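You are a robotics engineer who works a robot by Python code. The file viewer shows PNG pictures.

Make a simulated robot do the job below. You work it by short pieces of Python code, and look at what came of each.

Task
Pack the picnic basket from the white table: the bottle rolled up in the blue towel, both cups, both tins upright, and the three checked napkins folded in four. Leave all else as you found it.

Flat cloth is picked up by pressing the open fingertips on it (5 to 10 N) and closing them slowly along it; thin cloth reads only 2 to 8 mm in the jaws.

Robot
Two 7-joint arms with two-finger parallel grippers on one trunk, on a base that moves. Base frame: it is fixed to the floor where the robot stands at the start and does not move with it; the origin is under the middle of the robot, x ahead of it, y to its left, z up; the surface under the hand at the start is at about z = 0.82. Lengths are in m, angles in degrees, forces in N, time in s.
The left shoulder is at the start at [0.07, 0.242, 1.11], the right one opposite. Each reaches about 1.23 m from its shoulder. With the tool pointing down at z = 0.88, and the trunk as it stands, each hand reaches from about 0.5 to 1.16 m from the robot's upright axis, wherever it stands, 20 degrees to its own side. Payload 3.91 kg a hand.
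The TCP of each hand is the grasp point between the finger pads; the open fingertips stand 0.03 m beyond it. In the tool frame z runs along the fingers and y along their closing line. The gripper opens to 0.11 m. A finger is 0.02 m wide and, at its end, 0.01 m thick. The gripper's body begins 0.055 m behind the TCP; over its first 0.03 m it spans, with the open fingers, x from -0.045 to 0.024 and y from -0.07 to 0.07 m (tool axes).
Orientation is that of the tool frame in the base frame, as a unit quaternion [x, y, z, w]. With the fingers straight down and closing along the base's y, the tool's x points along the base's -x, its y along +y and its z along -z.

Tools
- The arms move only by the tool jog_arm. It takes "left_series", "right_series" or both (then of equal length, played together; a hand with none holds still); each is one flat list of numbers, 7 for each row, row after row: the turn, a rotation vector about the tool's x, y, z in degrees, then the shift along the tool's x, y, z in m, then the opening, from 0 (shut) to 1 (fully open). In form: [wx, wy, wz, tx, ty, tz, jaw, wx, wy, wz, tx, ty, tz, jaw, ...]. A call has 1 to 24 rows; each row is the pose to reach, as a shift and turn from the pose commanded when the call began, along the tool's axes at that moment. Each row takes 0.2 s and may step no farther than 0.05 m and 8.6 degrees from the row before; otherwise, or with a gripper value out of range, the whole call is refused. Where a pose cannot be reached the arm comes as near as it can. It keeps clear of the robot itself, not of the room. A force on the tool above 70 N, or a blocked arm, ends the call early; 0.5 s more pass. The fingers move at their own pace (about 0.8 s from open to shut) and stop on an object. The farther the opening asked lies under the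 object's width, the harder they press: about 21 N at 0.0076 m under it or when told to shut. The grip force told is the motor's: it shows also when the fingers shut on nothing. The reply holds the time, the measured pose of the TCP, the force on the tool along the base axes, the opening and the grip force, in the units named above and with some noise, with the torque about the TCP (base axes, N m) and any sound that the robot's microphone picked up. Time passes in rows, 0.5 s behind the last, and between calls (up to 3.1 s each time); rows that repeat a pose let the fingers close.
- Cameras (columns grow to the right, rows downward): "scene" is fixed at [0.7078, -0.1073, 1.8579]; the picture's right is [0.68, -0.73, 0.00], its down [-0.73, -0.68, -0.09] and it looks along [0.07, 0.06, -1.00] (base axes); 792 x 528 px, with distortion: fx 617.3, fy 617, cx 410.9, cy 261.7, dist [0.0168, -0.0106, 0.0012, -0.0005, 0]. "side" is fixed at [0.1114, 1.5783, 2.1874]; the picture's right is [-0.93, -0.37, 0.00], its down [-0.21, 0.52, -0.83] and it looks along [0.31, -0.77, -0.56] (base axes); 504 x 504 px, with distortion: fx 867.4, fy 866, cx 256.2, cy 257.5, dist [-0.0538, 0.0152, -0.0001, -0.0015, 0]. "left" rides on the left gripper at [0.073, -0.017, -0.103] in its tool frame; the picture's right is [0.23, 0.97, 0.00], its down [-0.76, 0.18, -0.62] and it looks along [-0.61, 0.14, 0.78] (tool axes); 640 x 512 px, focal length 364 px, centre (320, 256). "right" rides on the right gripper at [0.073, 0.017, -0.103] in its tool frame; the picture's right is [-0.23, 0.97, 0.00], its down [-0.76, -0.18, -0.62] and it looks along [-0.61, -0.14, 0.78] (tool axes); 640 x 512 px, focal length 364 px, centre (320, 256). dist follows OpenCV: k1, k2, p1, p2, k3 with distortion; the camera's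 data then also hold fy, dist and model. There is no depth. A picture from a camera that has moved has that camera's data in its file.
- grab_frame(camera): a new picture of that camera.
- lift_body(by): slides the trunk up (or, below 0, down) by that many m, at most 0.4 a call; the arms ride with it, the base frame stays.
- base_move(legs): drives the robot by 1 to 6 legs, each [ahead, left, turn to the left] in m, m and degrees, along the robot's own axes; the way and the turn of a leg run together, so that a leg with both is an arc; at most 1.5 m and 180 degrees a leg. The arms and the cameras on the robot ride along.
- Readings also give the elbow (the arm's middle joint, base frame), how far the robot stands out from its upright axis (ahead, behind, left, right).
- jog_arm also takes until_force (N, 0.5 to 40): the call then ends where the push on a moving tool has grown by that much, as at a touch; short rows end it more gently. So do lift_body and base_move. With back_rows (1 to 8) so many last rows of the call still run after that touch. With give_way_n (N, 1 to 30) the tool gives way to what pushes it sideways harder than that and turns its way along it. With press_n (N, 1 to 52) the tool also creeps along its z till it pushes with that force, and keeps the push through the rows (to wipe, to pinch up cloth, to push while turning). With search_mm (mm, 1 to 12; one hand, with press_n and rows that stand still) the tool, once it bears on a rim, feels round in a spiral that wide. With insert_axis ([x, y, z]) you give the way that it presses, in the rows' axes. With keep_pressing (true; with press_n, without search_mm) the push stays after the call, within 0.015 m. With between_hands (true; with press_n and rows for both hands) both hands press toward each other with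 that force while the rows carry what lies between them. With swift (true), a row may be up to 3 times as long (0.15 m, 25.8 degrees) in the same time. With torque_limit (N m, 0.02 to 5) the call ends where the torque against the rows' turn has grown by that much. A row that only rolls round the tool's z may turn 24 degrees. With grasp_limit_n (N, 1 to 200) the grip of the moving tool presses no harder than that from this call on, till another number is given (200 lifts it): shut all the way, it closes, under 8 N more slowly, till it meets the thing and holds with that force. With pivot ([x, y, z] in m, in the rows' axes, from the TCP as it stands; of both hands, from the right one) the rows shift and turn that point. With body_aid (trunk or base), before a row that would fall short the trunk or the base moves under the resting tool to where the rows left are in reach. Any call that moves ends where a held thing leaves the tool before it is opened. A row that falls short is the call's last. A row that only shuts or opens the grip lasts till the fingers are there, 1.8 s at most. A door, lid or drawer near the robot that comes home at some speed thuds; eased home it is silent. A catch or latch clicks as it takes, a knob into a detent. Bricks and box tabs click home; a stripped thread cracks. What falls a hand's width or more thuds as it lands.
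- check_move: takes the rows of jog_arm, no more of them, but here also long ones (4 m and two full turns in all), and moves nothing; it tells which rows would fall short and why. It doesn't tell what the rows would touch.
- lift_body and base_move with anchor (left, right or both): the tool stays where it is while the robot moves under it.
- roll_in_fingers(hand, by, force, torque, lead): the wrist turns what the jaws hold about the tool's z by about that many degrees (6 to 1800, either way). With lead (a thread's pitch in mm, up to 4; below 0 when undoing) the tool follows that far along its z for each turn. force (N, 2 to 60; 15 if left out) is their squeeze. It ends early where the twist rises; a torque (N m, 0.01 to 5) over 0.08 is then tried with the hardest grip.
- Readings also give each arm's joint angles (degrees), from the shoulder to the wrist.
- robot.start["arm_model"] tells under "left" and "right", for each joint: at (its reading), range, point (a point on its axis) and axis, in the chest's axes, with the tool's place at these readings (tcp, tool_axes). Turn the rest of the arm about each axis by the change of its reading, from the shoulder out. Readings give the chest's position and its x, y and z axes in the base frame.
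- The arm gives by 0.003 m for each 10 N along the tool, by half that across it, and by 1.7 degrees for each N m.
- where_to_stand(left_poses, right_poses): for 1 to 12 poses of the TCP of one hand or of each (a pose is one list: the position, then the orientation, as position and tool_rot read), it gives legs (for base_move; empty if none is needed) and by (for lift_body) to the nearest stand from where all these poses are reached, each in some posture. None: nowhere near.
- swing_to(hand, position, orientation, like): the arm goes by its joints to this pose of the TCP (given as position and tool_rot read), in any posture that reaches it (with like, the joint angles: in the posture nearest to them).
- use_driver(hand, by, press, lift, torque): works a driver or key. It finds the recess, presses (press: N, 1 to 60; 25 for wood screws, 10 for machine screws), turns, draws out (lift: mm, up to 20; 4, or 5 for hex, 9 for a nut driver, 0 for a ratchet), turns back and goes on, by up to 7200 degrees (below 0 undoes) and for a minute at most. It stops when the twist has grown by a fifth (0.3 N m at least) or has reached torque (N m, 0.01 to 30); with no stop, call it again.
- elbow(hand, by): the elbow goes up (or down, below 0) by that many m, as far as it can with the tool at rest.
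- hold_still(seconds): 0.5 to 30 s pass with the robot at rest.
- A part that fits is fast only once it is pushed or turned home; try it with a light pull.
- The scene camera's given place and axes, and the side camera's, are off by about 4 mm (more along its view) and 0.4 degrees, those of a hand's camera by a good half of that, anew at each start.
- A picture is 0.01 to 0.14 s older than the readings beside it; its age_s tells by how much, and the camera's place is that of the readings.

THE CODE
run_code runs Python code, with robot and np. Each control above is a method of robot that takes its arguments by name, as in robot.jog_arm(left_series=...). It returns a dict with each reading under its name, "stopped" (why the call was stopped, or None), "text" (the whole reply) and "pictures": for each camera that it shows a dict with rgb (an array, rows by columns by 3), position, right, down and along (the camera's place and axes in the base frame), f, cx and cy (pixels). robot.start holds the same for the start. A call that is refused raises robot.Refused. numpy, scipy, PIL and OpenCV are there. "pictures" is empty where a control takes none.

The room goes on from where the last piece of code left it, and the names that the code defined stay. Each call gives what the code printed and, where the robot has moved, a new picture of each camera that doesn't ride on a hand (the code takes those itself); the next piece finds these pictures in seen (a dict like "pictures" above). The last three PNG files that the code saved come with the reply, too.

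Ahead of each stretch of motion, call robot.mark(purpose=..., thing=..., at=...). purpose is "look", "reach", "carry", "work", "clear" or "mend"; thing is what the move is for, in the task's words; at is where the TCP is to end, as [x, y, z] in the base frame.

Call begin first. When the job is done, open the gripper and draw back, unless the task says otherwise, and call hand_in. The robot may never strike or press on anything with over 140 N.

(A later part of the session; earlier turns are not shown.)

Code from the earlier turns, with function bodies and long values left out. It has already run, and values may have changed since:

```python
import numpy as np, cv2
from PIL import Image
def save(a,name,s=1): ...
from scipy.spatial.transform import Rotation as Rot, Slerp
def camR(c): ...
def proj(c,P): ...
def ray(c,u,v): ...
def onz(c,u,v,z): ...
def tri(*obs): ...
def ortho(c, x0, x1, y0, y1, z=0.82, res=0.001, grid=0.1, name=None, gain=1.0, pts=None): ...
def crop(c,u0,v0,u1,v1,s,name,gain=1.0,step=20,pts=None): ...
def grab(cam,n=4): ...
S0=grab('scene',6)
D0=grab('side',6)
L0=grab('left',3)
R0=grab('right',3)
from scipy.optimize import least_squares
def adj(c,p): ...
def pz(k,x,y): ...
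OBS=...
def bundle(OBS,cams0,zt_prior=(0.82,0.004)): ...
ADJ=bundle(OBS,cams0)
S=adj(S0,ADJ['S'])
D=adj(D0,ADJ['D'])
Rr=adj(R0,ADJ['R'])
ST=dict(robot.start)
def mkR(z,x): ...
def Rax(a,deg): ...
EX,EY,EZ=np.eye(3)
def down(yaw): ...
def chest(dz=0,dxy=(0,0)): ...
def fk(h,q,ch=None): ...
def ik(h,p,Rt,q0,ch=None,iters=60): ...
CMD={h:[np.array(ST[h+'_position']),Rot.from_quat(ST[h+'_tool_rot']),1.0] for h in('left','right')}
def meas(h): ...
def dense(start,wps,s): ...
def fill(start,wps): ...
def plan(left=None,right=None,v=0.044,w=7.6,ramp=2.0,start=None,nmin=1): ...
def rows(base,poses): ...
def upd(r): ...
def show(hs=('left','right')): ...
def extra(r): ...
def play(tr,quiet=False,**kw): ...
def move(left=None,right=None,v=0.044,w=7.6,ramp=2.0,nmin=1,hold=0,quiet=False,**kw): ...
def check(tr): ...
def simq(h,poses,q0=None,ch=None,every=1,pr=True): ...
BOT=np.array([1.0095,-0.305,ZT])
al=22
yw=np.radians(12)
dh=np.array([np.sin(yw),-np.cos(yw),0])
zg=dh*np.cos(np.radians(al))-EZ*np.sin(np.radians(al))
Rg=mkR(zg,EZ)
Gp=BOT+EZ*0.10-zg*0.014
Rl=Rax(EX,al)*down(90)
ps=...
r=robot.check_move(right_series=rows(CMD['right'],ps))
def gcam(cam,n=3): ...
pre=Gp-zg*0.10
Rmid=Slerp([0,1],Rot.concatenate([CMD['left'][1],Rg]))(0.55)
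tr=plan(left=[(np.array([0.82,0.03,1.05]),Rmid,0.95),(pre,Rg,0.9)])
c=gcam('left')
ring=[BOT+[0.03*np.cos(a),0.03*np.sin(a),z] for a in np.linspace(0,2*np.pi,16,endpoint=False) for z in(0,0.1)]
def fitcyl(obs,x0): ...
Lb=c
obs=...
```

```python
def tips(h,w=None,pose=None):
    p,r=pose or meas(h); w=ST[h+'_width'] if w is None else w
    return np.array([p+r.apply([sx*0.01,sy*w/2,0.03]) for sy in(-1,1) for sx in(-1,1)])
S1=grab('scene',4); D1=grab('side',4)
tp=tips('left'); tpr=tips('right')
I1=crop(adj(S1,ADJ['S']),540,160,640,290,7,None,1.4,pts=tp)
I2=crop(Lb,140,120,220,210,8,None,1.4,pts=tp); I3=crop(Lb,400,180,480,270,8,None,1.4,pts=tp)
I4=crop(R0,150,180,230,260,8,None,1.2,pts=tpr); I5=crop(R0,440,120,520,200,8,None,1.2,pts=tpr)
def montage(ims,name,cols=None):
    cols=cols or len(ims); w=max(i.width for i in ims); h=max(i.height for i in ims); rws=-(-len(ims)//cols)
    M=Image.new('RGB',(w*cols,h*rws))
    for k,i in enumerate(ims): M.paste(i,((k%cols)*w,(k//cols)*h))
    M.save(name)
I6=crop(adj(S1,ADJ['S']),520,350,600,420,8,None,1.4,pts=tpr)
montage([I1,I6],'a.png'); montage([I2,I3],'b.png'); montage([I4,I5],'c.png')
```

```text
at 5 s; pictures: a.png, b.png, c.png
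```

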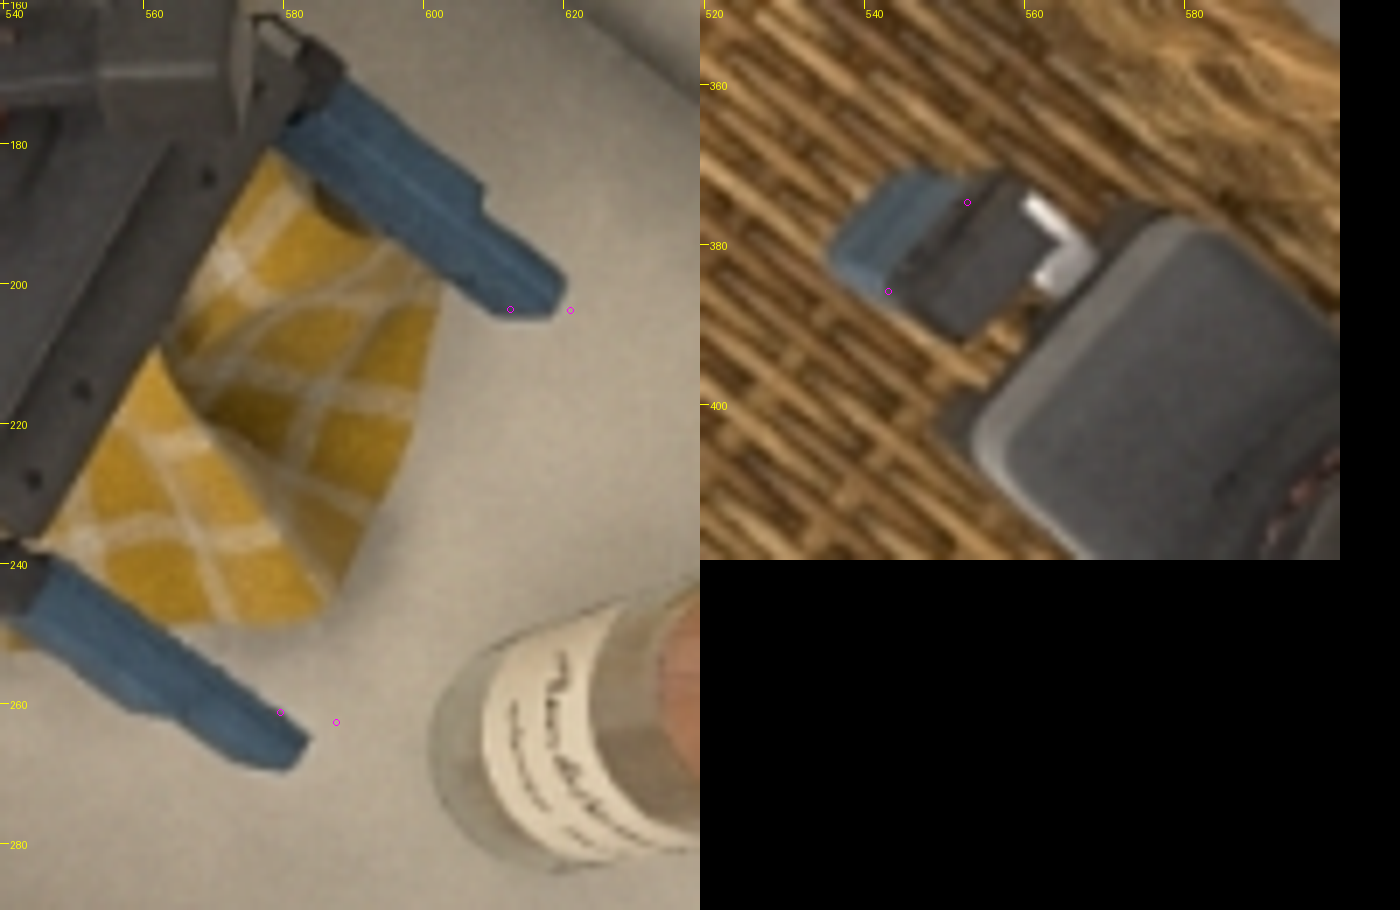

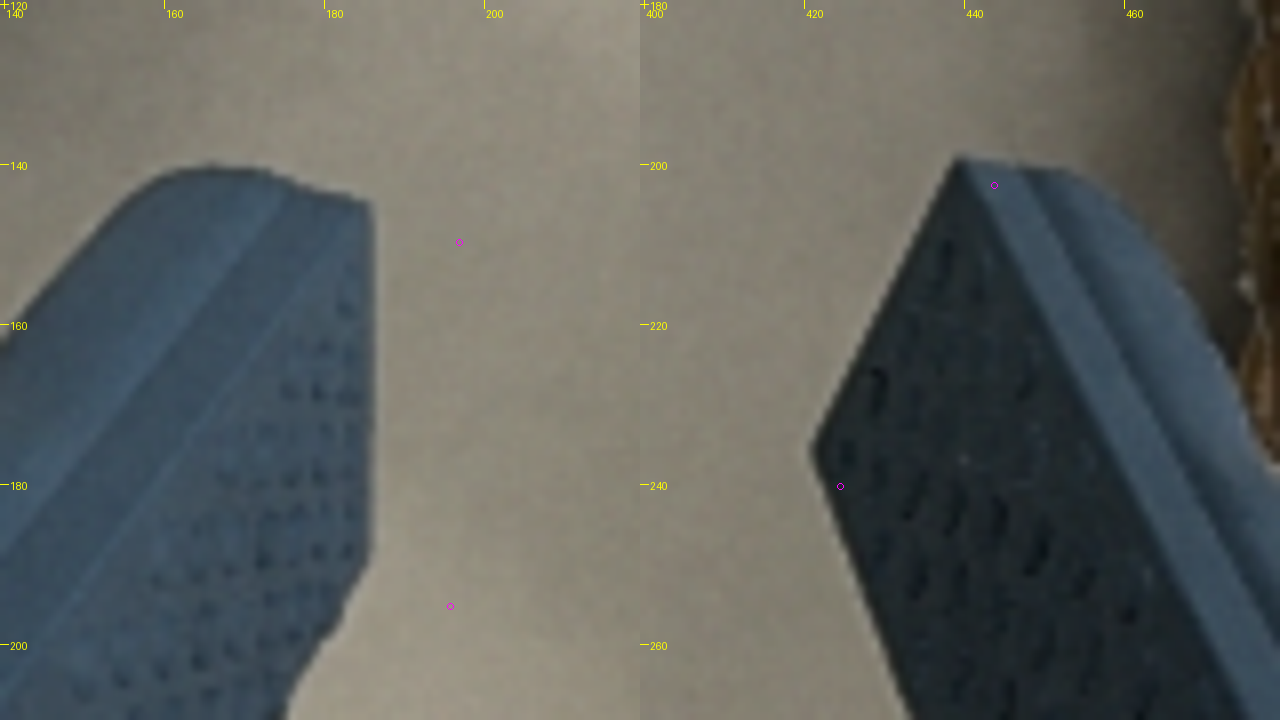

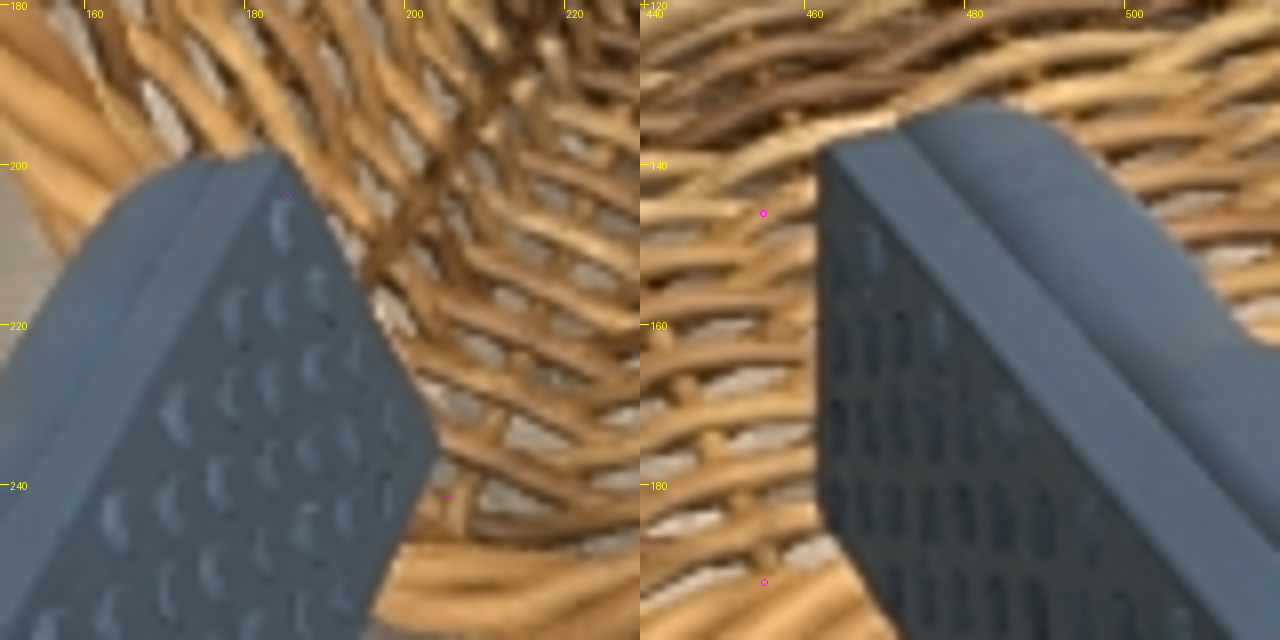

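```python
def adjh(c,p):
    Rc=camR(c).T; return adj(c,np.r_[Rc@p[:3],Rc@p[3:]])
PIC={'S':('S',S0),'D':('D',D0),'L0':('L',L0),'R0':('R',R0),'Lb':('L',Lb)}
def apic(n,A):
    k,c_=PIC[n]; return adj(c_,A[k]) if k in'SD' else adjh(c_,A[k])
OB={n:({ {'L':'L0','R':'R0'}.get(k,k):uv for k,uv in o[0].items()},o[1]) for n,o in OBS.items() if n!='bbase'}
OB['cup1'][0]['Lb']=(521.5,27.5); OB['teal1'][0]['Lb']=(438.5,73.5); OB['teal2'][0]['Lb']=(386,63)
OB['lab1']=({'Lb':(284,128),'D':(199.8,211)},None)
pl=meas('left'); pr0=(np.array(robot.start['right_position']),Rot.from_quat(robot.start['right_tool_rot']))
TIPOBS=[('Lb',pl,.101,1,-1,(186,144.8)),('Lb',pl,.101,-1,-1,(185.5,189.5)),('Lb',pl,.101,1,1,(439.7,199.2)),('Lb',pl,.101,-1,1,(421,235.8)),
 ('R0',pr0,.11,1,-1,(184.2,198.2)),('R0',pr0,.11,-1,-1,(204.3,235)),('R0',pr0,.11,1,1,(462,137.8)),('R0',pr0,.11,-1,1,(462,183.5)),
 ('S',pl,.101,1,-1,(618,205)),('S',pl,.101,-1,-1,(610,205)),('S',pl,.101,1,1,(583.5,265))]
CYL=[('Lb',251,205),('Lb',258,110),('Lb',264.5,40),('Lb',326,205),('Lb',359,122),('Lb',381,60),('S',627,244.8),('S',640,240.5),('S',630,281.8),('S',650,278),('D',196.3,210),('D',216.6,210),('R0',376.8,280),('R0',427,279)]
def bundle2(OB,TIPOBS,zt_prior=(0.82,0.004),pr=True):
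    ck='SDLR'; pk=list(OB)
    P0=[tri(*[(PIC[k][1],*uv) for k,uv in OB[n][0].items()])[0] for n in pk]
    def un(x): return {k:x[6*i:6*i+6] for i,k in enumerate(ck)},x[24],x[25],x[26],x[27:30],x[30:].reshape(-1,3)
    def res(x):
        A,zt,dw,dz,cy,P=un(x); cs={n:apic(n,A) for n in PIC}
        r=[(zt-zt_prior[0])/zt_prior[1],dw/0.005,dz/0.0015]
        for k in ck:
            s=1 if k in 'SD' else 0.55
            r+=list(A[k][:3]/(0.004*s))+list(A[k][3:]/np.radians(0.35*s))
        for n,p in zip(pk,P):
            for k,uv in OB[n][0].items(): r+=list((proj(cs[k],p)-uv)/(0.7 if k in 'SD' else 1.5))
            if OB[n][1] is not None: r.append((p[2]-zt-OB[n][1])/0.001)
        for k,(p,rr),w,sx,sy,uv in TIPOBS:
            r+=list((proj(cs[k],p+rr.apply([sx*.01,sy*(w+dw)/2,0.03+dz]))-uv)/(0.8 if k in 'SD' else 1.0))
        for k,u,v in CYL:
            c_=cs[k]; d=ray(c_,u,v)[:2]; d/=np.linalg.norm(d); o=cy[:2]-c_['position'][:2]
            r.append((abs(d[0]*o[1]-d[1]*o[0])-cy[2])/(0.003 if k=='D' else 0.0015))
        return np.array(r)
    s=least_squares(res,np.r_[np.zeros(24),0.82,0,0,1.013,-0.306,0.029,np.ravel(P0)],x_scale=0.01,loss='soft_l1')
    A,zt,dw,dz,cy,P=un(s.x)
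    print('cost',s.cost,'zt',zt,'dw',dw,'dz',dz,'cyl',cy)
    for k in ck: print(k,np.round(A[k][:3],4),np.round(np.degrees(A[k][3:]),2))
    if pr:
        for n,p in zip(pk,P): print(n,np.round(p,4),{k:np.round(proj(apic(k,A),p)-uv,1).tolist() for k,uv in OB[n][0].items()})
        print([np.round(proj(apic(k,A),p+rr.apply([sx*.01,sy*(w+dw)/2,0.03+dz]))-uv,1).tolist() for k,(p,rr),w,sx,sy,uv in TIPOBS])
    return A,cy
ADJ,cy=bundle2(OB,TIPOBS)
def gcam(cam,n=3):
    c=grab(cam,n); k={'scene':'S','side':'D','left':'L','right':'R'}[cam]
    c2=adj(c,ADJ[k]) if k in'SD' else adjh(c,ADJ[k]); c2['raw']=c; return c2
```

```text
cost 9.428441409454997 zt 0.8195543794463656 dw 0.003113297768621712 dz 6.99103798911855e-05 cyl [ 1.0144 -0.3064  0.0289]
S [ 0.0012 -0.0002  0.0035] [-0.   -0.38 -0.55]
D [-0.001  -0.0003  0.0008] [-0.01  0.09 -0.13]
L [ 0.0028  0.0016 -0.0007] [-0.15  0.02  0.09]
R [-0.0004  0.0025 -0.0002] [-0.23  0.03 -0.06]
tFL [0.9024 0.3809 0.8215] {'S': [-0.1, -0.2], 'D': [0.0, -0.1], 'L0': [-0.5, -0.5]}
tFR [0.9182 0.0812 0.8216] {'S': [-0.1, 0.2], 'D': [-0.3, 0.0], 'L0': [-0.2, -0.1]}
tNR [0.497  0.0641 0.8215] {'S': [0.1, -0.3], 'D': [0.6, -0.1]}
btop [ 1.0142 -0.3057  1.0619] {'S': [0.0, -0.1], 'D': [0.2, 0.0]}
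cup1 [ 0.8529 -0.5961  0.8953] {'S': [-0.1, 0.2], 'D': [0.3, 0.1], 'R0': [0.3, 1.9], 'Lb': [-0.0, 0.5]}
teal1 [ 0.93   -0.4669  0.8872] {'S': [-0.0, 0.0], 'D': [-0.4, 0.0], 'R0': [-0.6, 1.0], 'Lb': [0.4, 1.0]}
teal2 [ 0.9787 -0.4554  0.8857] {'S': [0.2, -0.0], 'D': [-0.3, 0.1], 'Lb': [0.6, 0.3]}
teal3 [ 1.0006 -0.5552  0.8904] {'S': [0.0, -0.0], 'D': [0.0, 0.0]}
teal4 [ 0.954  -0.5668  0.89  ] {'S': [0.0, -0.1], 'D': [0.2, 0.0]}
ycor [ 0.9452 -0.196   0.82  ] {'S': [-0.0, 0.1], 'D': [-0.1, -0.0]}
lab1 [ 1.0223 -0.2836  0.93  ] {'Lb': [-0.2, 0.1], 'D': [0.2, -0.2]}
[[-0.2, -0.5], [0.2, 0.6], [0.1, -0.6], [0.0, 0.5], [0.1, -0.8], [0.0, 0.3], [0.2, -0.5], [-0.4, 0.8], [0.0, -0.2], [-0.5, -0.4], [0.3, 0.3]]
at 5 s; pictures: none, as the robot has not moved
```

```python
ZT=0.820
BOT=np.array([1.0144,-0.3064,ZT]); Gp=BOT+EZ*0.100-zg*0.014
tr=plan(left=[(Gp,Rg,0.75)],v=0.025)
tr['left']+=[[Gp,Rg,0.75],[Gp,Rg,0.55],[Gp,Rg,0.4],[Gp,Rg,0.3],[Gp,Rg,0.3]]
simq('left',tr['left'],every=20)
robot.mark(purpose='reach',thing='bottle',at=Gp.tolist())
play(tr)
c=gcam('left',1); save(c['rgb'],'a.png',1.3)
```

```text
0 [ 0.989 -0.206  0.961] e0.0000 [ 82.  13. -84.  63. -49.  35. -55.] el [0.6  0.32 1.04] wr [ 0.95 -0.03  1.03]
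11 [ 1.012 -0.294  0.925] e0.0001 [ 80.   1. -83.  48. -48.  37. -61.] el [0.61 0.22 1.02] wr [ 0.98 -0.12  1.  ]
t=8.1 rows=12 stopped=None :: left joints allow a turn about the tool's z of: [120.0, -270.0]
 left: p[ 1.0111 -0.2935  0.927 ] dcmd[-0.6012  0.2031  1.7555]mm dR0.4 F[0.5, -0.7, 2.4] T[0.01, 0.03, -0.02] w0.0573 g20.9 q[80.3, 2.8, -82.9, 51.8, -49.6, 35.3, -58.2] el[0.605, 0.232, 1.025]
at 8 s; pictures: scene, side, a.png
```

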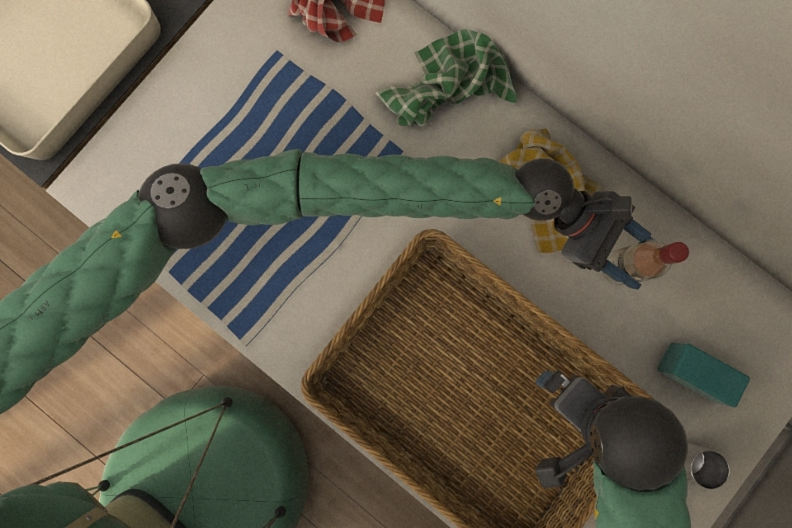

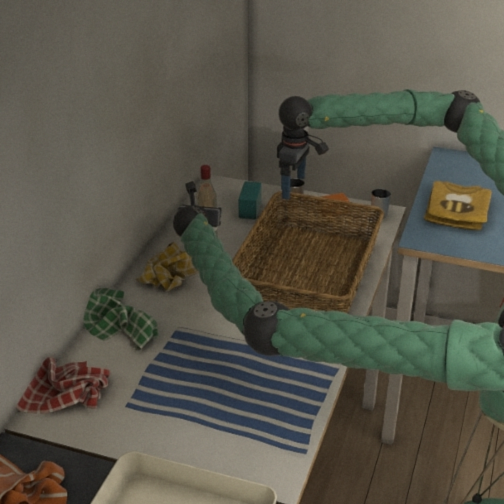

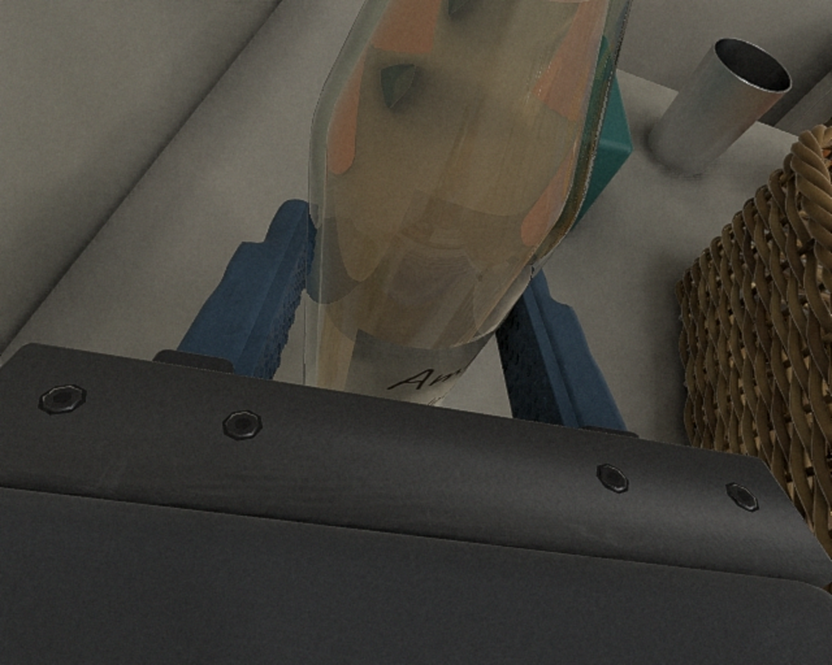

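```python
TY=2.8
tU=np.array([np.cos(np.radians(TY)),np.sin(np.radians(TY)),0]); tV=np.cross(EZ,tU)   # roll direction, bottle axis
Rl=Rax(EZ,TY)*Rax(EX,al)*down(90)
BC=np.array([0.653,0.217,ZT+0.0315])     # middle of the bottle's length, on its axis
Lp=BC+tV*(0.121-0.1015)-Rl.apply([0,0,0.014])
sl=Slerp([0,1],Rot.concatenate([Rg,Rl]))
tr=plan(left=[(Gp+[-0.005,0.02,0.08],Rg),(np.array([0.93,-0.11,1.085]),sl(0.2)),(np.array([0.74,0.14,1.02]),sl(0.8)),(Lp+EZ*0.02,Rl)],v=0.036,w=6,ramp=3)
check(tr)
robot.mark(purpose='carry',thing='bottle',at=Lp.tolist())
play(tr)
def bottle_pts(c0,ax,r=0.03):
    a=np.cross(ax,EZ); a/=np.linalg.norm(a); b=np.cross(a,ax)
    return [c0+ax*t+rr*(np.cos(k)*a+np.sin(k)*b) for t,rr in((0.121,r),(-0.03,r),(-0.121,0.013)) for k in np.linspace(0,2*np.pi,12,endpoint=False)]
p,r_=meas('left'); c0=BC+(p-Lp)
Sx=gcam('scene'); Dx=gcam('side')
montage([crop(Sx,120,100,360,300,4,None,1.3,pts=bottle_pts(c0,tV)),crop(Dx,180,290,340,440,6,None,1.3,pts=bottle_pts(c0,tV))],'a.png')
```

```text
26 rows; every row is in reach
t=11.3 rows=13 stopped=None :: left joints allow a turn about the tool's z of: [140.0, -230.0]
t=15.1 rows=13 stopped=None :: left joints allow a turn about the tool's z of: [150.0, -190.0]
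 left: p[0.6514 0.2322 0.8849] dcmd[-0.9036  0.9615  0.4194]mm dR0.2 F[0.6, 0.3, -6.4] T[-0.1, 0.06, 0.05] w0.0573 g20.7 q[115.4, 41.8, -125.8, 120.5, -88.5, 86.5, -14.5] el[0.462, 0.58, 1.272]
at 15 s; pictures: scene, side, a.png
```

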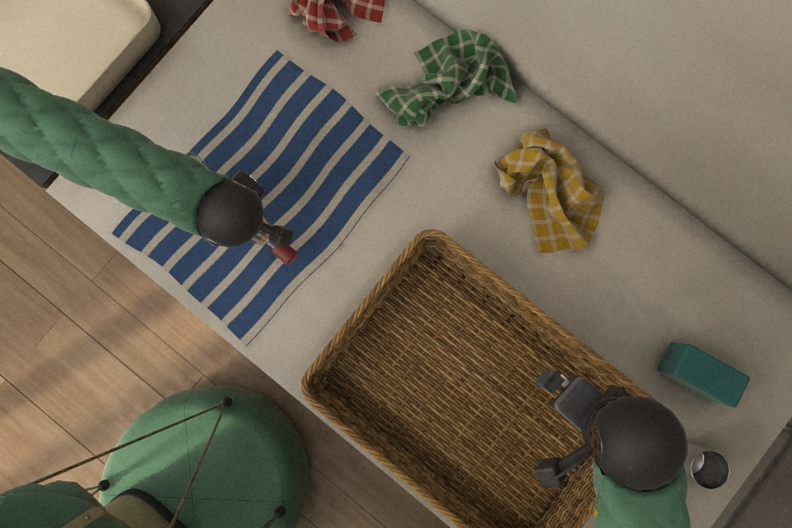

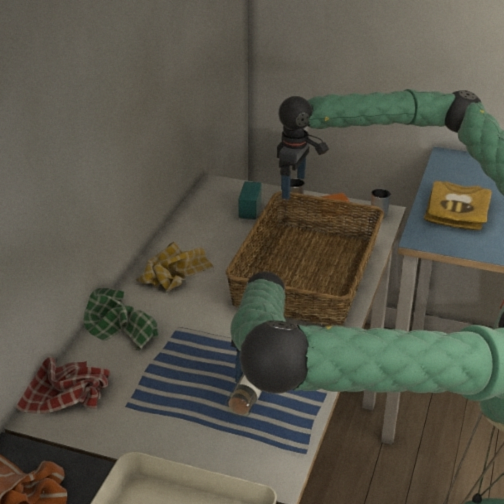

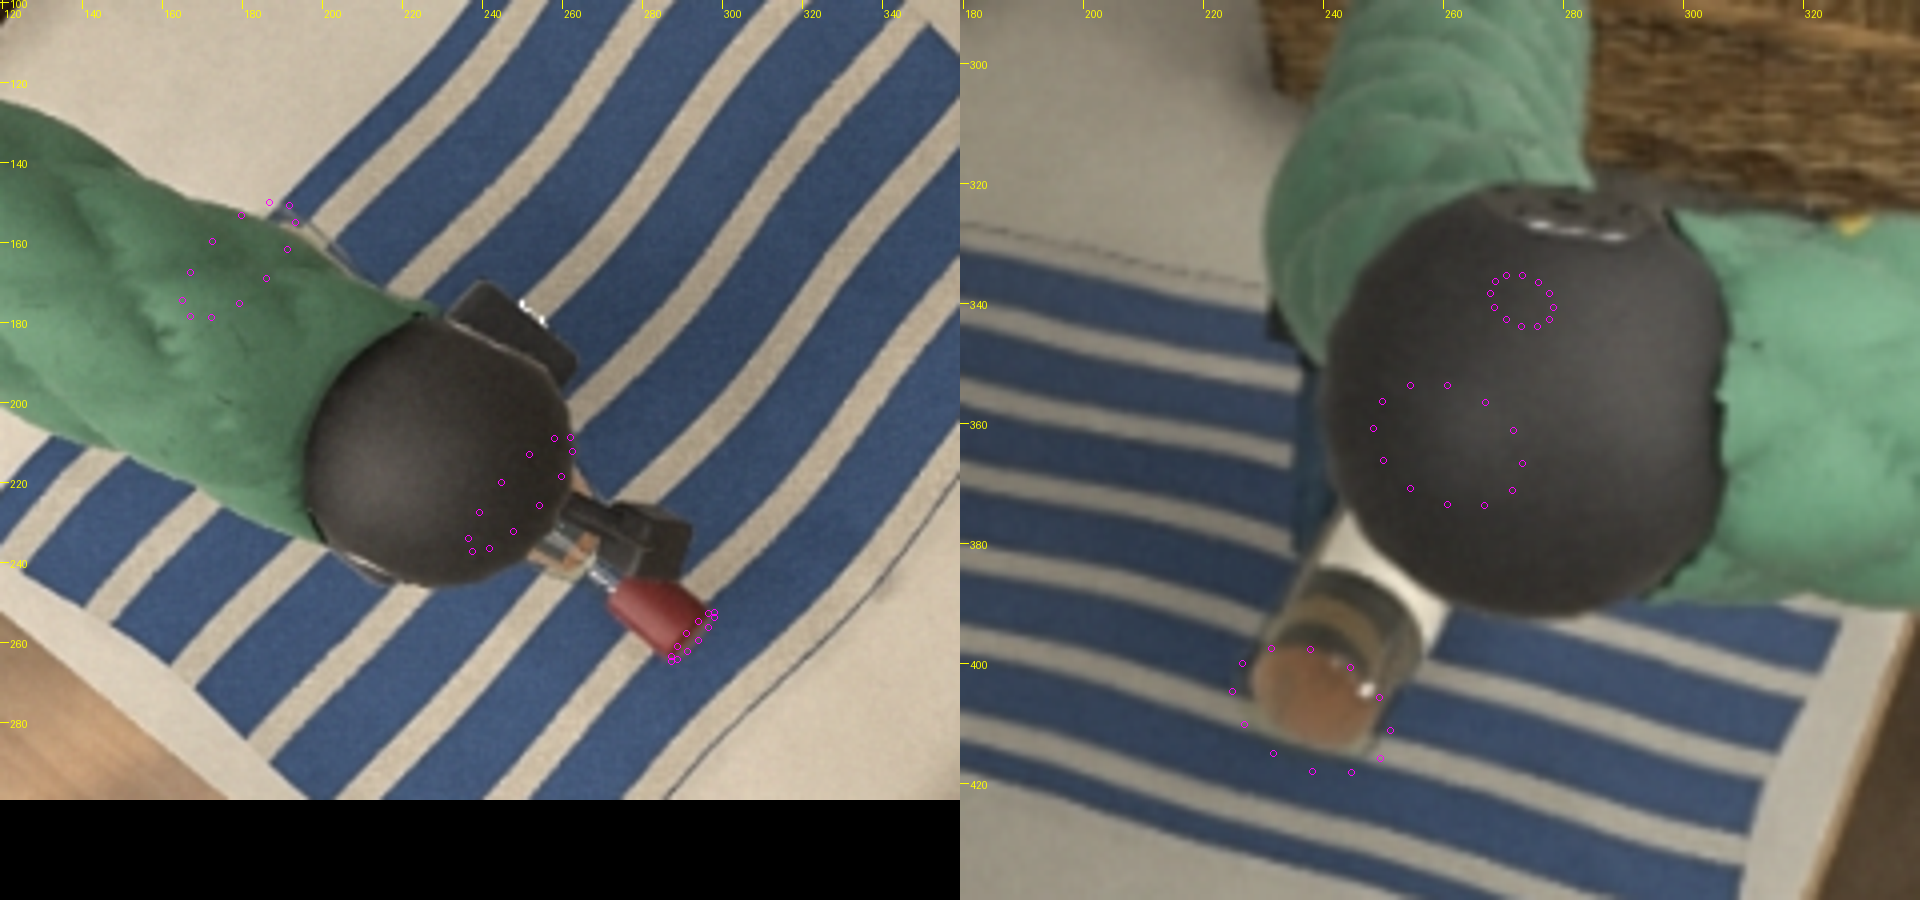

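```python
robot.mark(purpose='carry',thing='bottle',at=Lp.tolist())
r=move(left=[(Lp-EZ*0.008,Rl)],v=0.004,ramp=1,until_force=4.5)
print(meas('left')[0]-Lp)
```

```text
t=17.4 rows=9 stopped=stopped in row 9 (left hand): the force on the tool changed by as much as was asked; the commanded pose now lies on the row's line, as far along as the tool got :: left joints allow a turn about the tool's z of: [150.0, -180.0] | stopped in row 9 (left hand): the force on the tool changed by as much as was asked; the commanded pose now lies on the row's line, as far along as the tool got
 left: p[0.6519 0.2318 0.8629] dcmd[0. 0. 0.]mm dR0.0 F[0.3, 0.2, -5.3] T[-0.08, 0.05, 0.04] w0.0573 g21.0 q[113.5, 41.4, -126.2, 120.1, -90.3, 85.5, -13.8] el[0.469, 0.578, 1.259]
[-0.0004  0.0006 -0.0016]
at 17 s; pictures: scene, side
```

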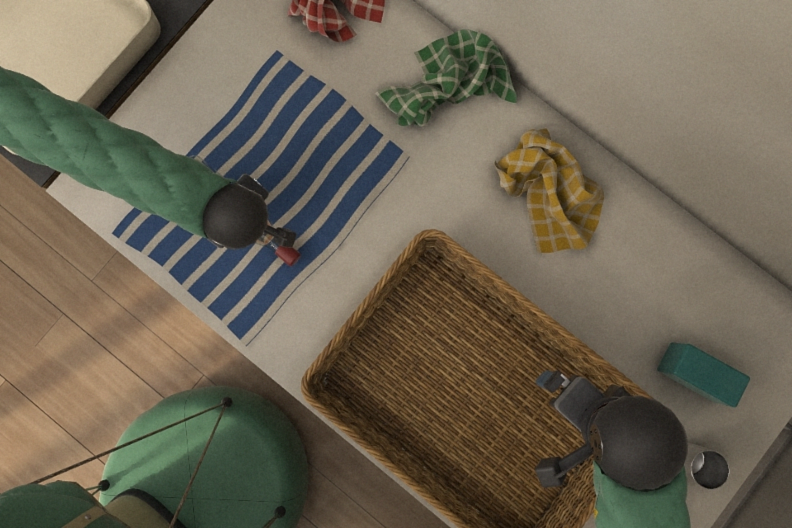

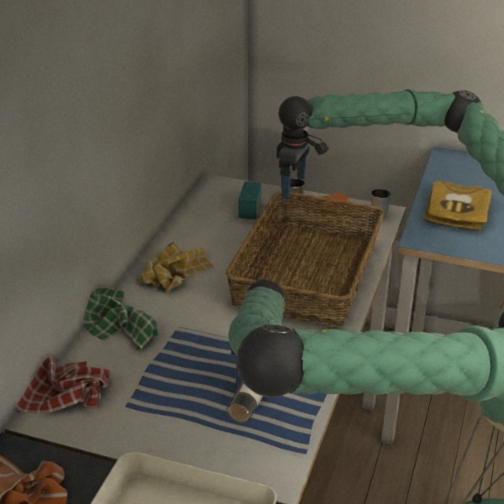

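```python
p0=CMD['left'][0].copy(); p0[2]+=0.0005
p1=p0+tU*0.016-EZ*0.002
tr={'left':[[p0+tU*0.004+EZ*0.001,Rl,0.3],[p0+tU*0.012+EZ*0.001,Rl,0.3],[p0+tU*0.016,Rl,0.3],[p1,Rl,0.3],[p1,Rl,0.48],[p1,Rl,0.52],[p1,Rl,0.56],[p1,Rl,0.62],[p1,Rl,0.68]]}
robot.mark(purpose='carry',thing='bottle',at=p1.tolist())
play(tr)
c=gcam('left',2); save(c['rgb'],'a.png',1.3)
Sx=gcam('scene'); ortho(Sx,0.42,0.98,0.0,0.55,z=0.822,res=0.0005,grid=0.05,name='b.png',gain=1.3)
```

```text
t=20.2 rows=9 stopped=None :: left joints allow a turn about the tool's z of: [150.0, -180.0]
 left: p[0.6678 0.2328 0.8616] dcmd[-0.0809  0.2184  0.2   ]mm dR0.3 F[0.6, 0.3, 0.1] T[-0.04, 0.06, 0.05] w0.0745 g0.0 q[112.9, 41.1, -125.9, 118.1, -90.4, 85.3, -15.2] el[0.472, 0.576, 1.256]
at 20 s; pictures: scene, side, a.png, b.png
```

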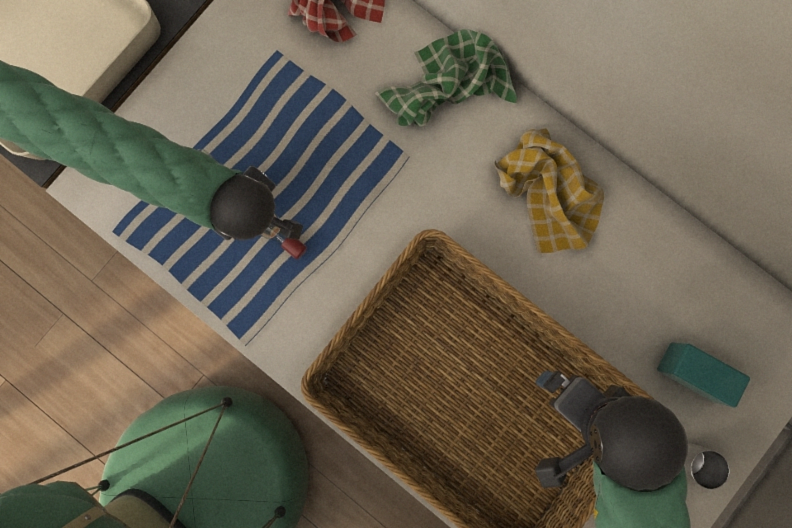

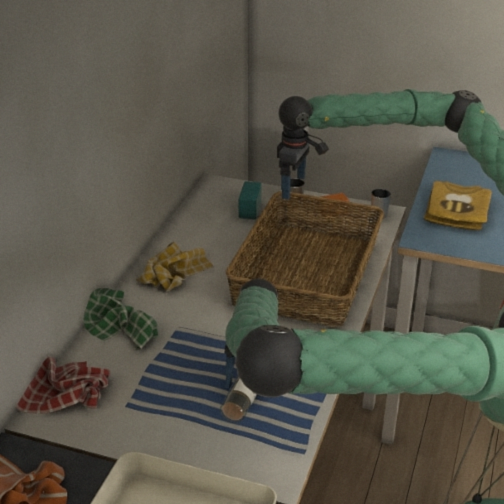

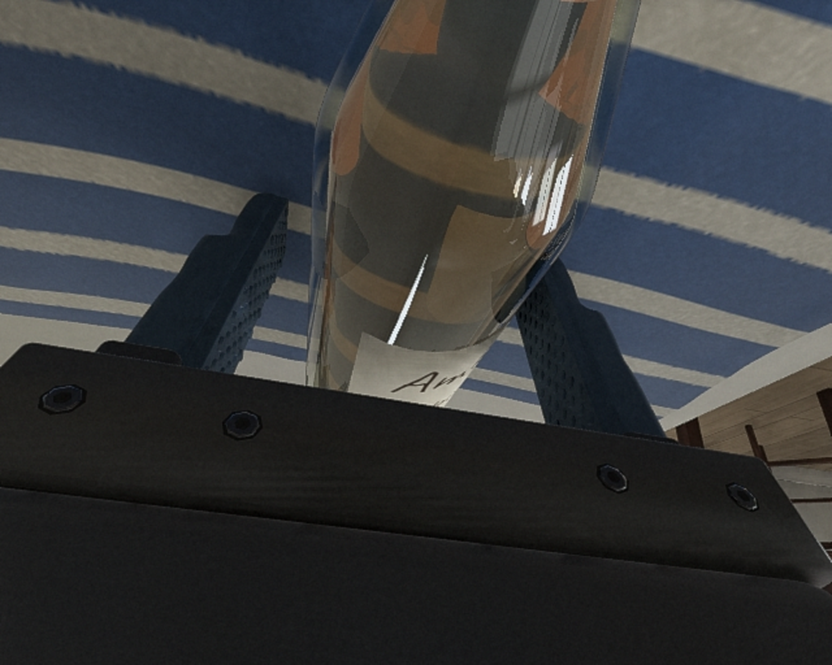

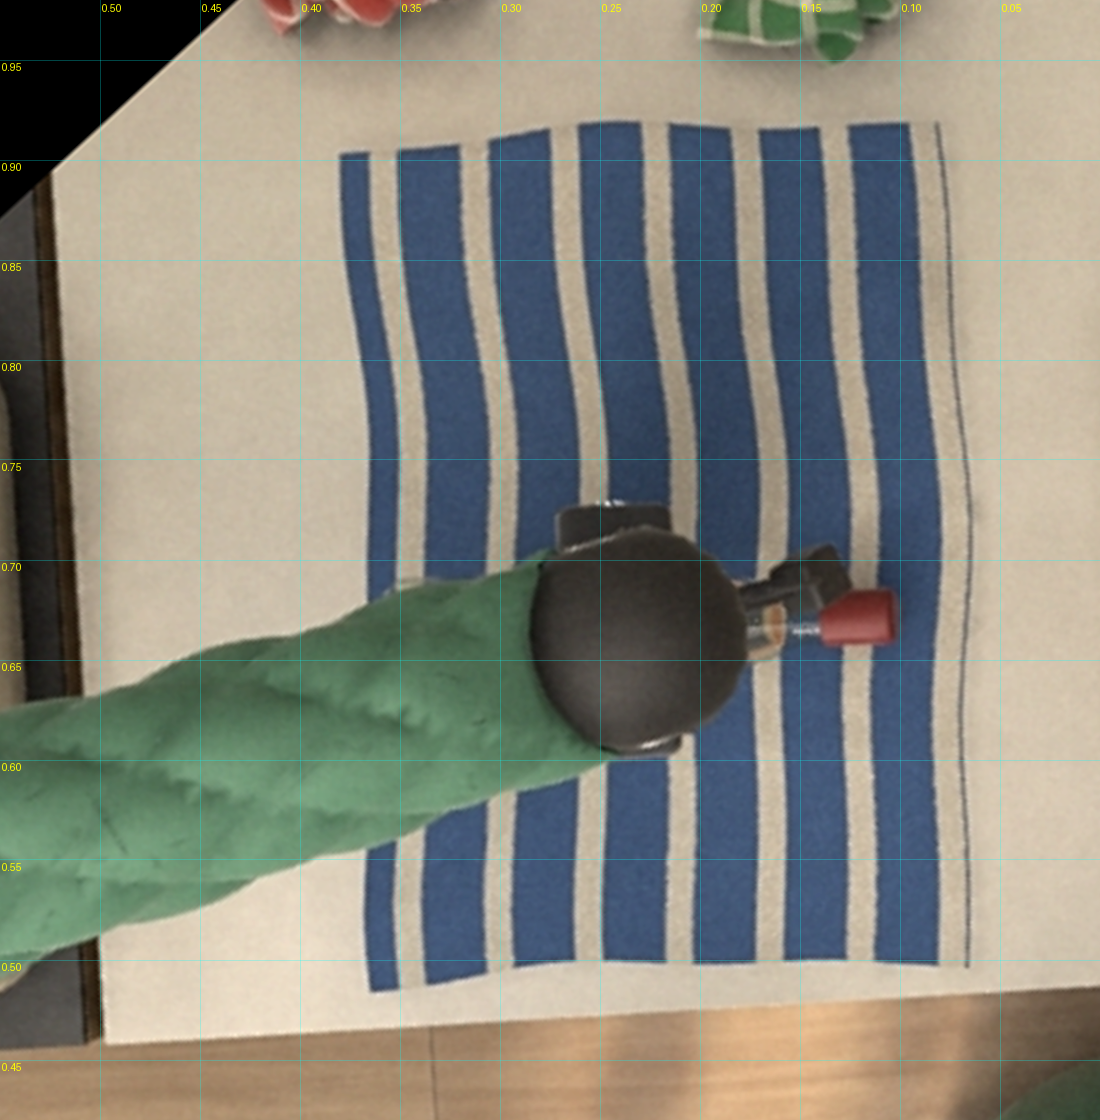

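```python
RL0=Rax(EZ,TY)*down(90); RR0=Rax(EZ,TY)*down(-90)
def tcp(tip,R_): return np.asarray(tip,float)-R_.apply([0,0,0.03])
hemL=np.array([0.490,0.325,ZT]); hemR=np.array([0.500,0.112,ZT])
pinL=hemL+tU*0.0315; pinR=hemR+tU*0.0315
J36=0.036/0.11
axL=np.array([0.6637,0.333,ZT+0.031]); axR=np.array([0.674,0.119,ZT+0.031])
def drape(ax,R0_,Lf=0.122,r=0.031):
    out=[]
    for th,tilt in((20,0),(50,0),(90,8),(130,22),(165,34),(190,40)):
        a=np.radians(th); l=Lf-r*a-0.003
        u=-r*np.sin(a)-l*np.cos(a); z=-r*np.cos(a)+l*np.sin(a)
        Rr_=Rax(tV,tilt)*R0_
        out.append([tcp(ax+tU*u+EZ*z,Rr_),Rr_,0.0])
    return out
pL=[[CMD['left'][0]+Rl.apply([0,0,-0.06]),Rl,0.68],[tcp(pinL+EZ*0.03,RL0),RL0,J36],[tcp(pinL,RL0),RL0,J36]]+drape(axL,RL0)
pR=[[np.array([0.62,-0.1,1.03]),down(-45),0.6],[tcp(pinR+EZ*0.03,RR0),RR0,J36],[tcp(pinR,RR0),RR0,J36]]+drape(axR,RR0)
r=robot.check_move(left_series=rows(CMD['left'],pL),right_series=rows(CMD['right'],pR)); print(r['text'])
simq('left',pL); simq('right',pR)
```

```text
every row is in reach
0 [0.669 0.21  0.917] e0.0000 [ 116.   39. -123.  117.  -85.   88.  -16.] el [0.48 0.56 1.28] wr [0.67 0.14 1.09]
1 [0.521 0.327 0.88 ] e0.0000 [ 117.   70. -126.  136.  -91.   77.  -24.] el [0.27 0.74 1.19] wr [0.52 0.33 1.07]
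2 [0.521 0.327 0.85 ] e0.0000 [ 115.   70. -128.  136.  -94.   74.  -24.] el [0.27 0.74 1.18] wr [0.52 0.33 1.04]
3 [0.552 0.328 0.889] e0.0000 [ 117.   68. -125.  132.  -89.   76.  -26.] el [0.28 0.73 1.2 ] wr [0.55 0.33 1.08]
4 [0.581 0.329 0.932] e0.0000 [ 120.   67. -123.  129.  -84.   79.  -29.] el [0.29 0.73 1.21] wr [0.58 0.33 1.12]
5 [0.637 0.332 0.951] e0.0001 [ 119.   61. -122.  118.  -74.   83.  -36.] el [0.33 0.7  1.23] wr [0.66 0.33 1.14]
6 [0.682 0.334 0.936] e0.0000 [ 115.   54. -123.  105.  -63.   90.  -43.] el [0.39 0.66 1.24] wr [0.75 0.34 1.11]
7 [0.701 0.335 0.914] e0.0000 [ 111.   49. -124.   97.  -55.   96.  -48.] el [0.43 0.63 1.22] wr [0.81 0.34 1.07]
8 [0.704 0.335 0.902] e0.0000 [ 109.   47. -124.   94.  -51.  100.  -49.] el [0.45 0.62 1.21] wr [0.83 0.34 1.05]
0 [ 0.62 -0.1   1.03] e0.0000 [104.  43. -93. 121. -78.  90. -57.] el [ 0.48 -0.58  1.21] wr [ 0.62 -0.1   1.22]
1 [0.531 0.114 0.88 ] e0.0000 [  96.   18. -101.  120.  -89.   79.    9.] el [ 0.59 -0.37  1.16] wr [0.53 0.11 1.07]
2 [0.531 0.114 0.85 ] e0.0000 [  95.   18. -103.  120.  -92.   78.    9.] el [ 0.6  -0.37  1.14] wr [0.53 0.11 1.04]
3 [0.562 0.114 0.889] e0.0000 [  97.   18. -100.  117.  -88.   80.    5.] el [ 0.59 -0.38  1.16] wr [0.56 0.11 1.08]
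4 [0.591 0.115 0.932] e0.0000 [ 99.  19. -98. 114. -84.  82.   1.] el [ 0.59 -0.38  1.19] wr [0.59 0.11 1.12]
5 [0.647 0.118 0.951] e0.0001 [ 98.  18. -96. 103. -75.  86.  -9.] el [ 0.59 -0.37  1.18] wr [0.67 0.12 1.14]
6 [0.693 0.12  0.936] e0.0000 [ 94.  15. -95.  91. -65.  92. -18.] el [ 0.6  -0.35  1.15] wr [0.76 0.12 1.11]
7 [0.711 0.121 0.914] e0.0000 [ 91.  13. -95.  82. -57.  99. -23.] el [ 0.61 -0.33  1.11] wr [0.82 0.13 1.07]
8 [0.715 0.121 0.902] e0.0000 [ 89.  12. -95.  78. -54. 102. -24.] el [ 0.61 -0.32  1.1 ] wr [0.84 0.13 1.05]
at 20 s; pictures: scene, side
```

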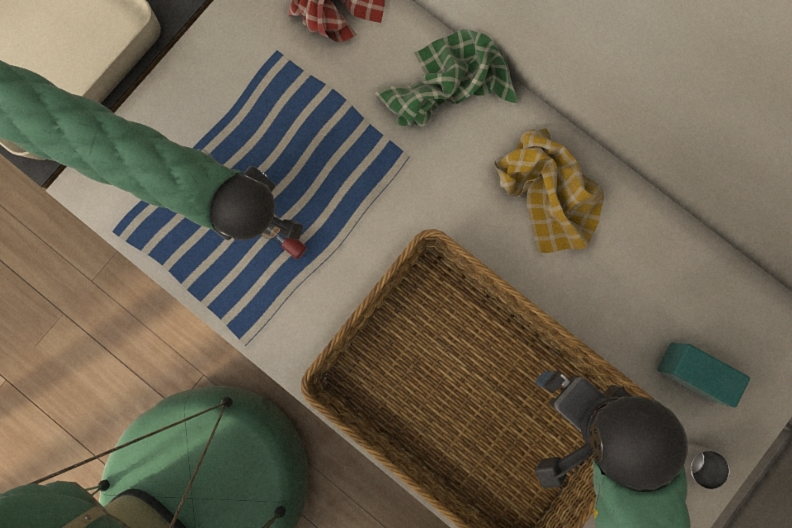

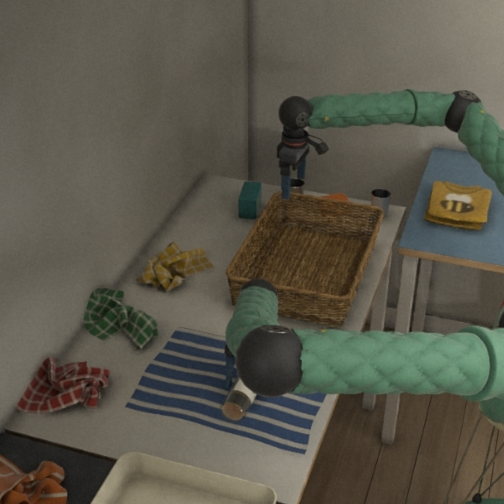

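```python
pl0=CMD['left'][0]
wl=[(pl0+[0,0,0.055],Rax(tU,-6)*Rl,0.68),(np.array([0.60,0.29,0.935]),Rax(tU,6)*RL0,0.5),(tcp(pinL+EZ*0.05,RL0),RL0,J36),(tcp(pinL+EZ*0.010,RL0),RL0,J36)]
wr=[(np.array([0.70,-0.23,1.04]),down(-22),0.85),(np.array([0.58,-0.02,1.01]),down(-62),0.55),(tcp(pinR+EZ*0.07,RR0),RR0,J36),(tcp(pinR+EZ*0.010,RR0),RR0,J36)]
tr=plan(wl,wr); check(tr)
robot.mark(purpose='reach',thing='blue towel',at=tcp(pinL,RL0).tolist())
play(tr)
cl=gcam('left',2); cr=gcam('right',2)
montage([crop(cl,0,0,640,400,1,None,1.5,step=0,pts=[hemL,pinL]),crop(cr,0,0,640,400,1,None,1.2,step=0,pts=[hemR,pinR])],'a.png')
```

```text
17 rows; every row is in reach
t=24.8 rows=17 stopped=None :: left joints allow a turn about the tool's z of: [140.0, -190.0] | right joints allow a turn about the tool's z of: [160.0, -180.0]
 left: p[0.5211 0.3262 0.8591] dcmd[-0.3624 -0.3388 -0.9   ]mm dR0.3 F[0.2, 0.4, 0.2] T[-0.04, 0.03, 0.0] w0.0376 g0.0 q[112.3, 71.2, -122.4, 136.9, -93.9, 77.1, -22.9] el[0.266, 0.744, 1.168]
 right: p[0.5308 0.1134 0.8613] dcmd[-0.6624 -0.1388  1.3   ]mm dR0.3 F[-0.1, 0.1, 0.3] T[-0.03, -0.02, 0.01] w0.0371 g0.0 q[97.1, 17.7, -102.9, 121.3, -90.2, 77.4, 10.1] el[0.593, -0.373, 1.166]
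at 25 s; pictures: scene, side, a.png
```

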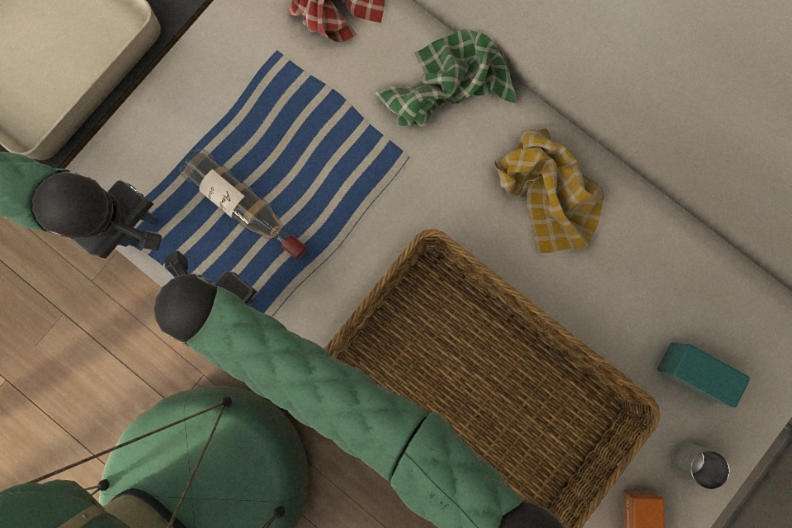

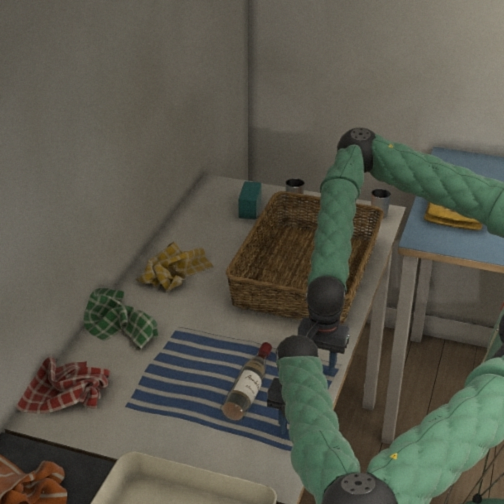

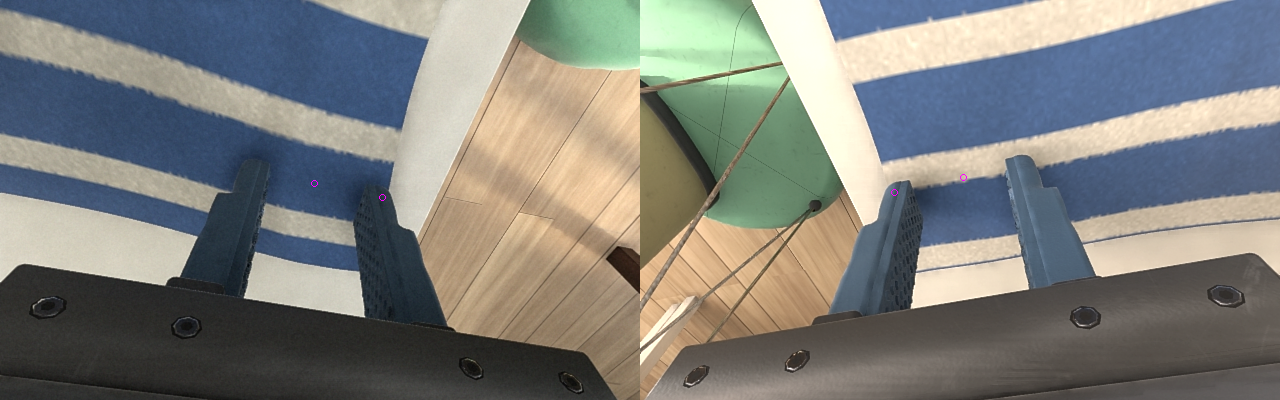

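```python
def pinch(hs,shift=None,dz=0.004,nwait=5,step=0.005,F=7,nend=3):
    # shift[h]: total sideways travel of the tool while the fingers close
    tr={}; w0={h:CMD[h][2]*0.11 for h in hs}; n=int(np.ceil((max(w0.values())-0.012)/step))
    for h in hs:
        p,R_,j=CMD[h]; p=p+R_.apply([0,0,dz]); sh=np.zeros(3) if shift is None else np.asarray(shift[h],float)
        o=[[p,R_,j]]*nwait
        for w in list(np.linspace(w0[h],0.012,n+1)[1:])+[0.0]*nend:
            o.append([p+sh*min(1,(w0[h]-w)/(w0[h]-0.003)),R_,w/0.11])
        tr[h]=o
    return play(tr,press_n=F)
robot.mark(purpose='reach',thing='blue towel',at=tcp(pinL,RL0).tolist())
r=pinch(('left','right'),{'left':tU*0.016,'right':tU*0.016})
cl=gcam('left',2); cr=gcam('right',2)
montage([crop(cl,100,40,540,340,2,None,1.5,step=0),crop(cr,100,40,540,340,2,None,1.2,step=0)],'a.png')
```

```text
t=27.6 rows=13 stopped=None :: left joints allow a turn about the tool's z of: [140.0, -190.0] | right joints allow a turn about the tool's z of: [160.0, -180.0]
 left: p[0.5365 0.3269 0.8517] dcmd[0. 0. 0.]mm dR0.0 F[-1.2, 0.2, 6.2] T[-0.08, 0.12, 0.02] w0.0073 g11.9 q[110.9, 70.0, -121.9, 134.7, -94.0, 76.3, -24.0] el[0.277, 0.74, 1.167]
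 right: p[0.5461 0.1148 0.8515] dcmd[0. 0. 0.]mm dR0.0 F[-1.6, 0.2, 6.7] T[-0.01, 0.06, 0.01] w0.007 g12.4 q[96.2, 17.8, -103.3, 119.3, -90.7, 77.2, 8.2] el[0.594, -0.373, 1.157]
at 28 s; pictures: scene, side, a.png
```

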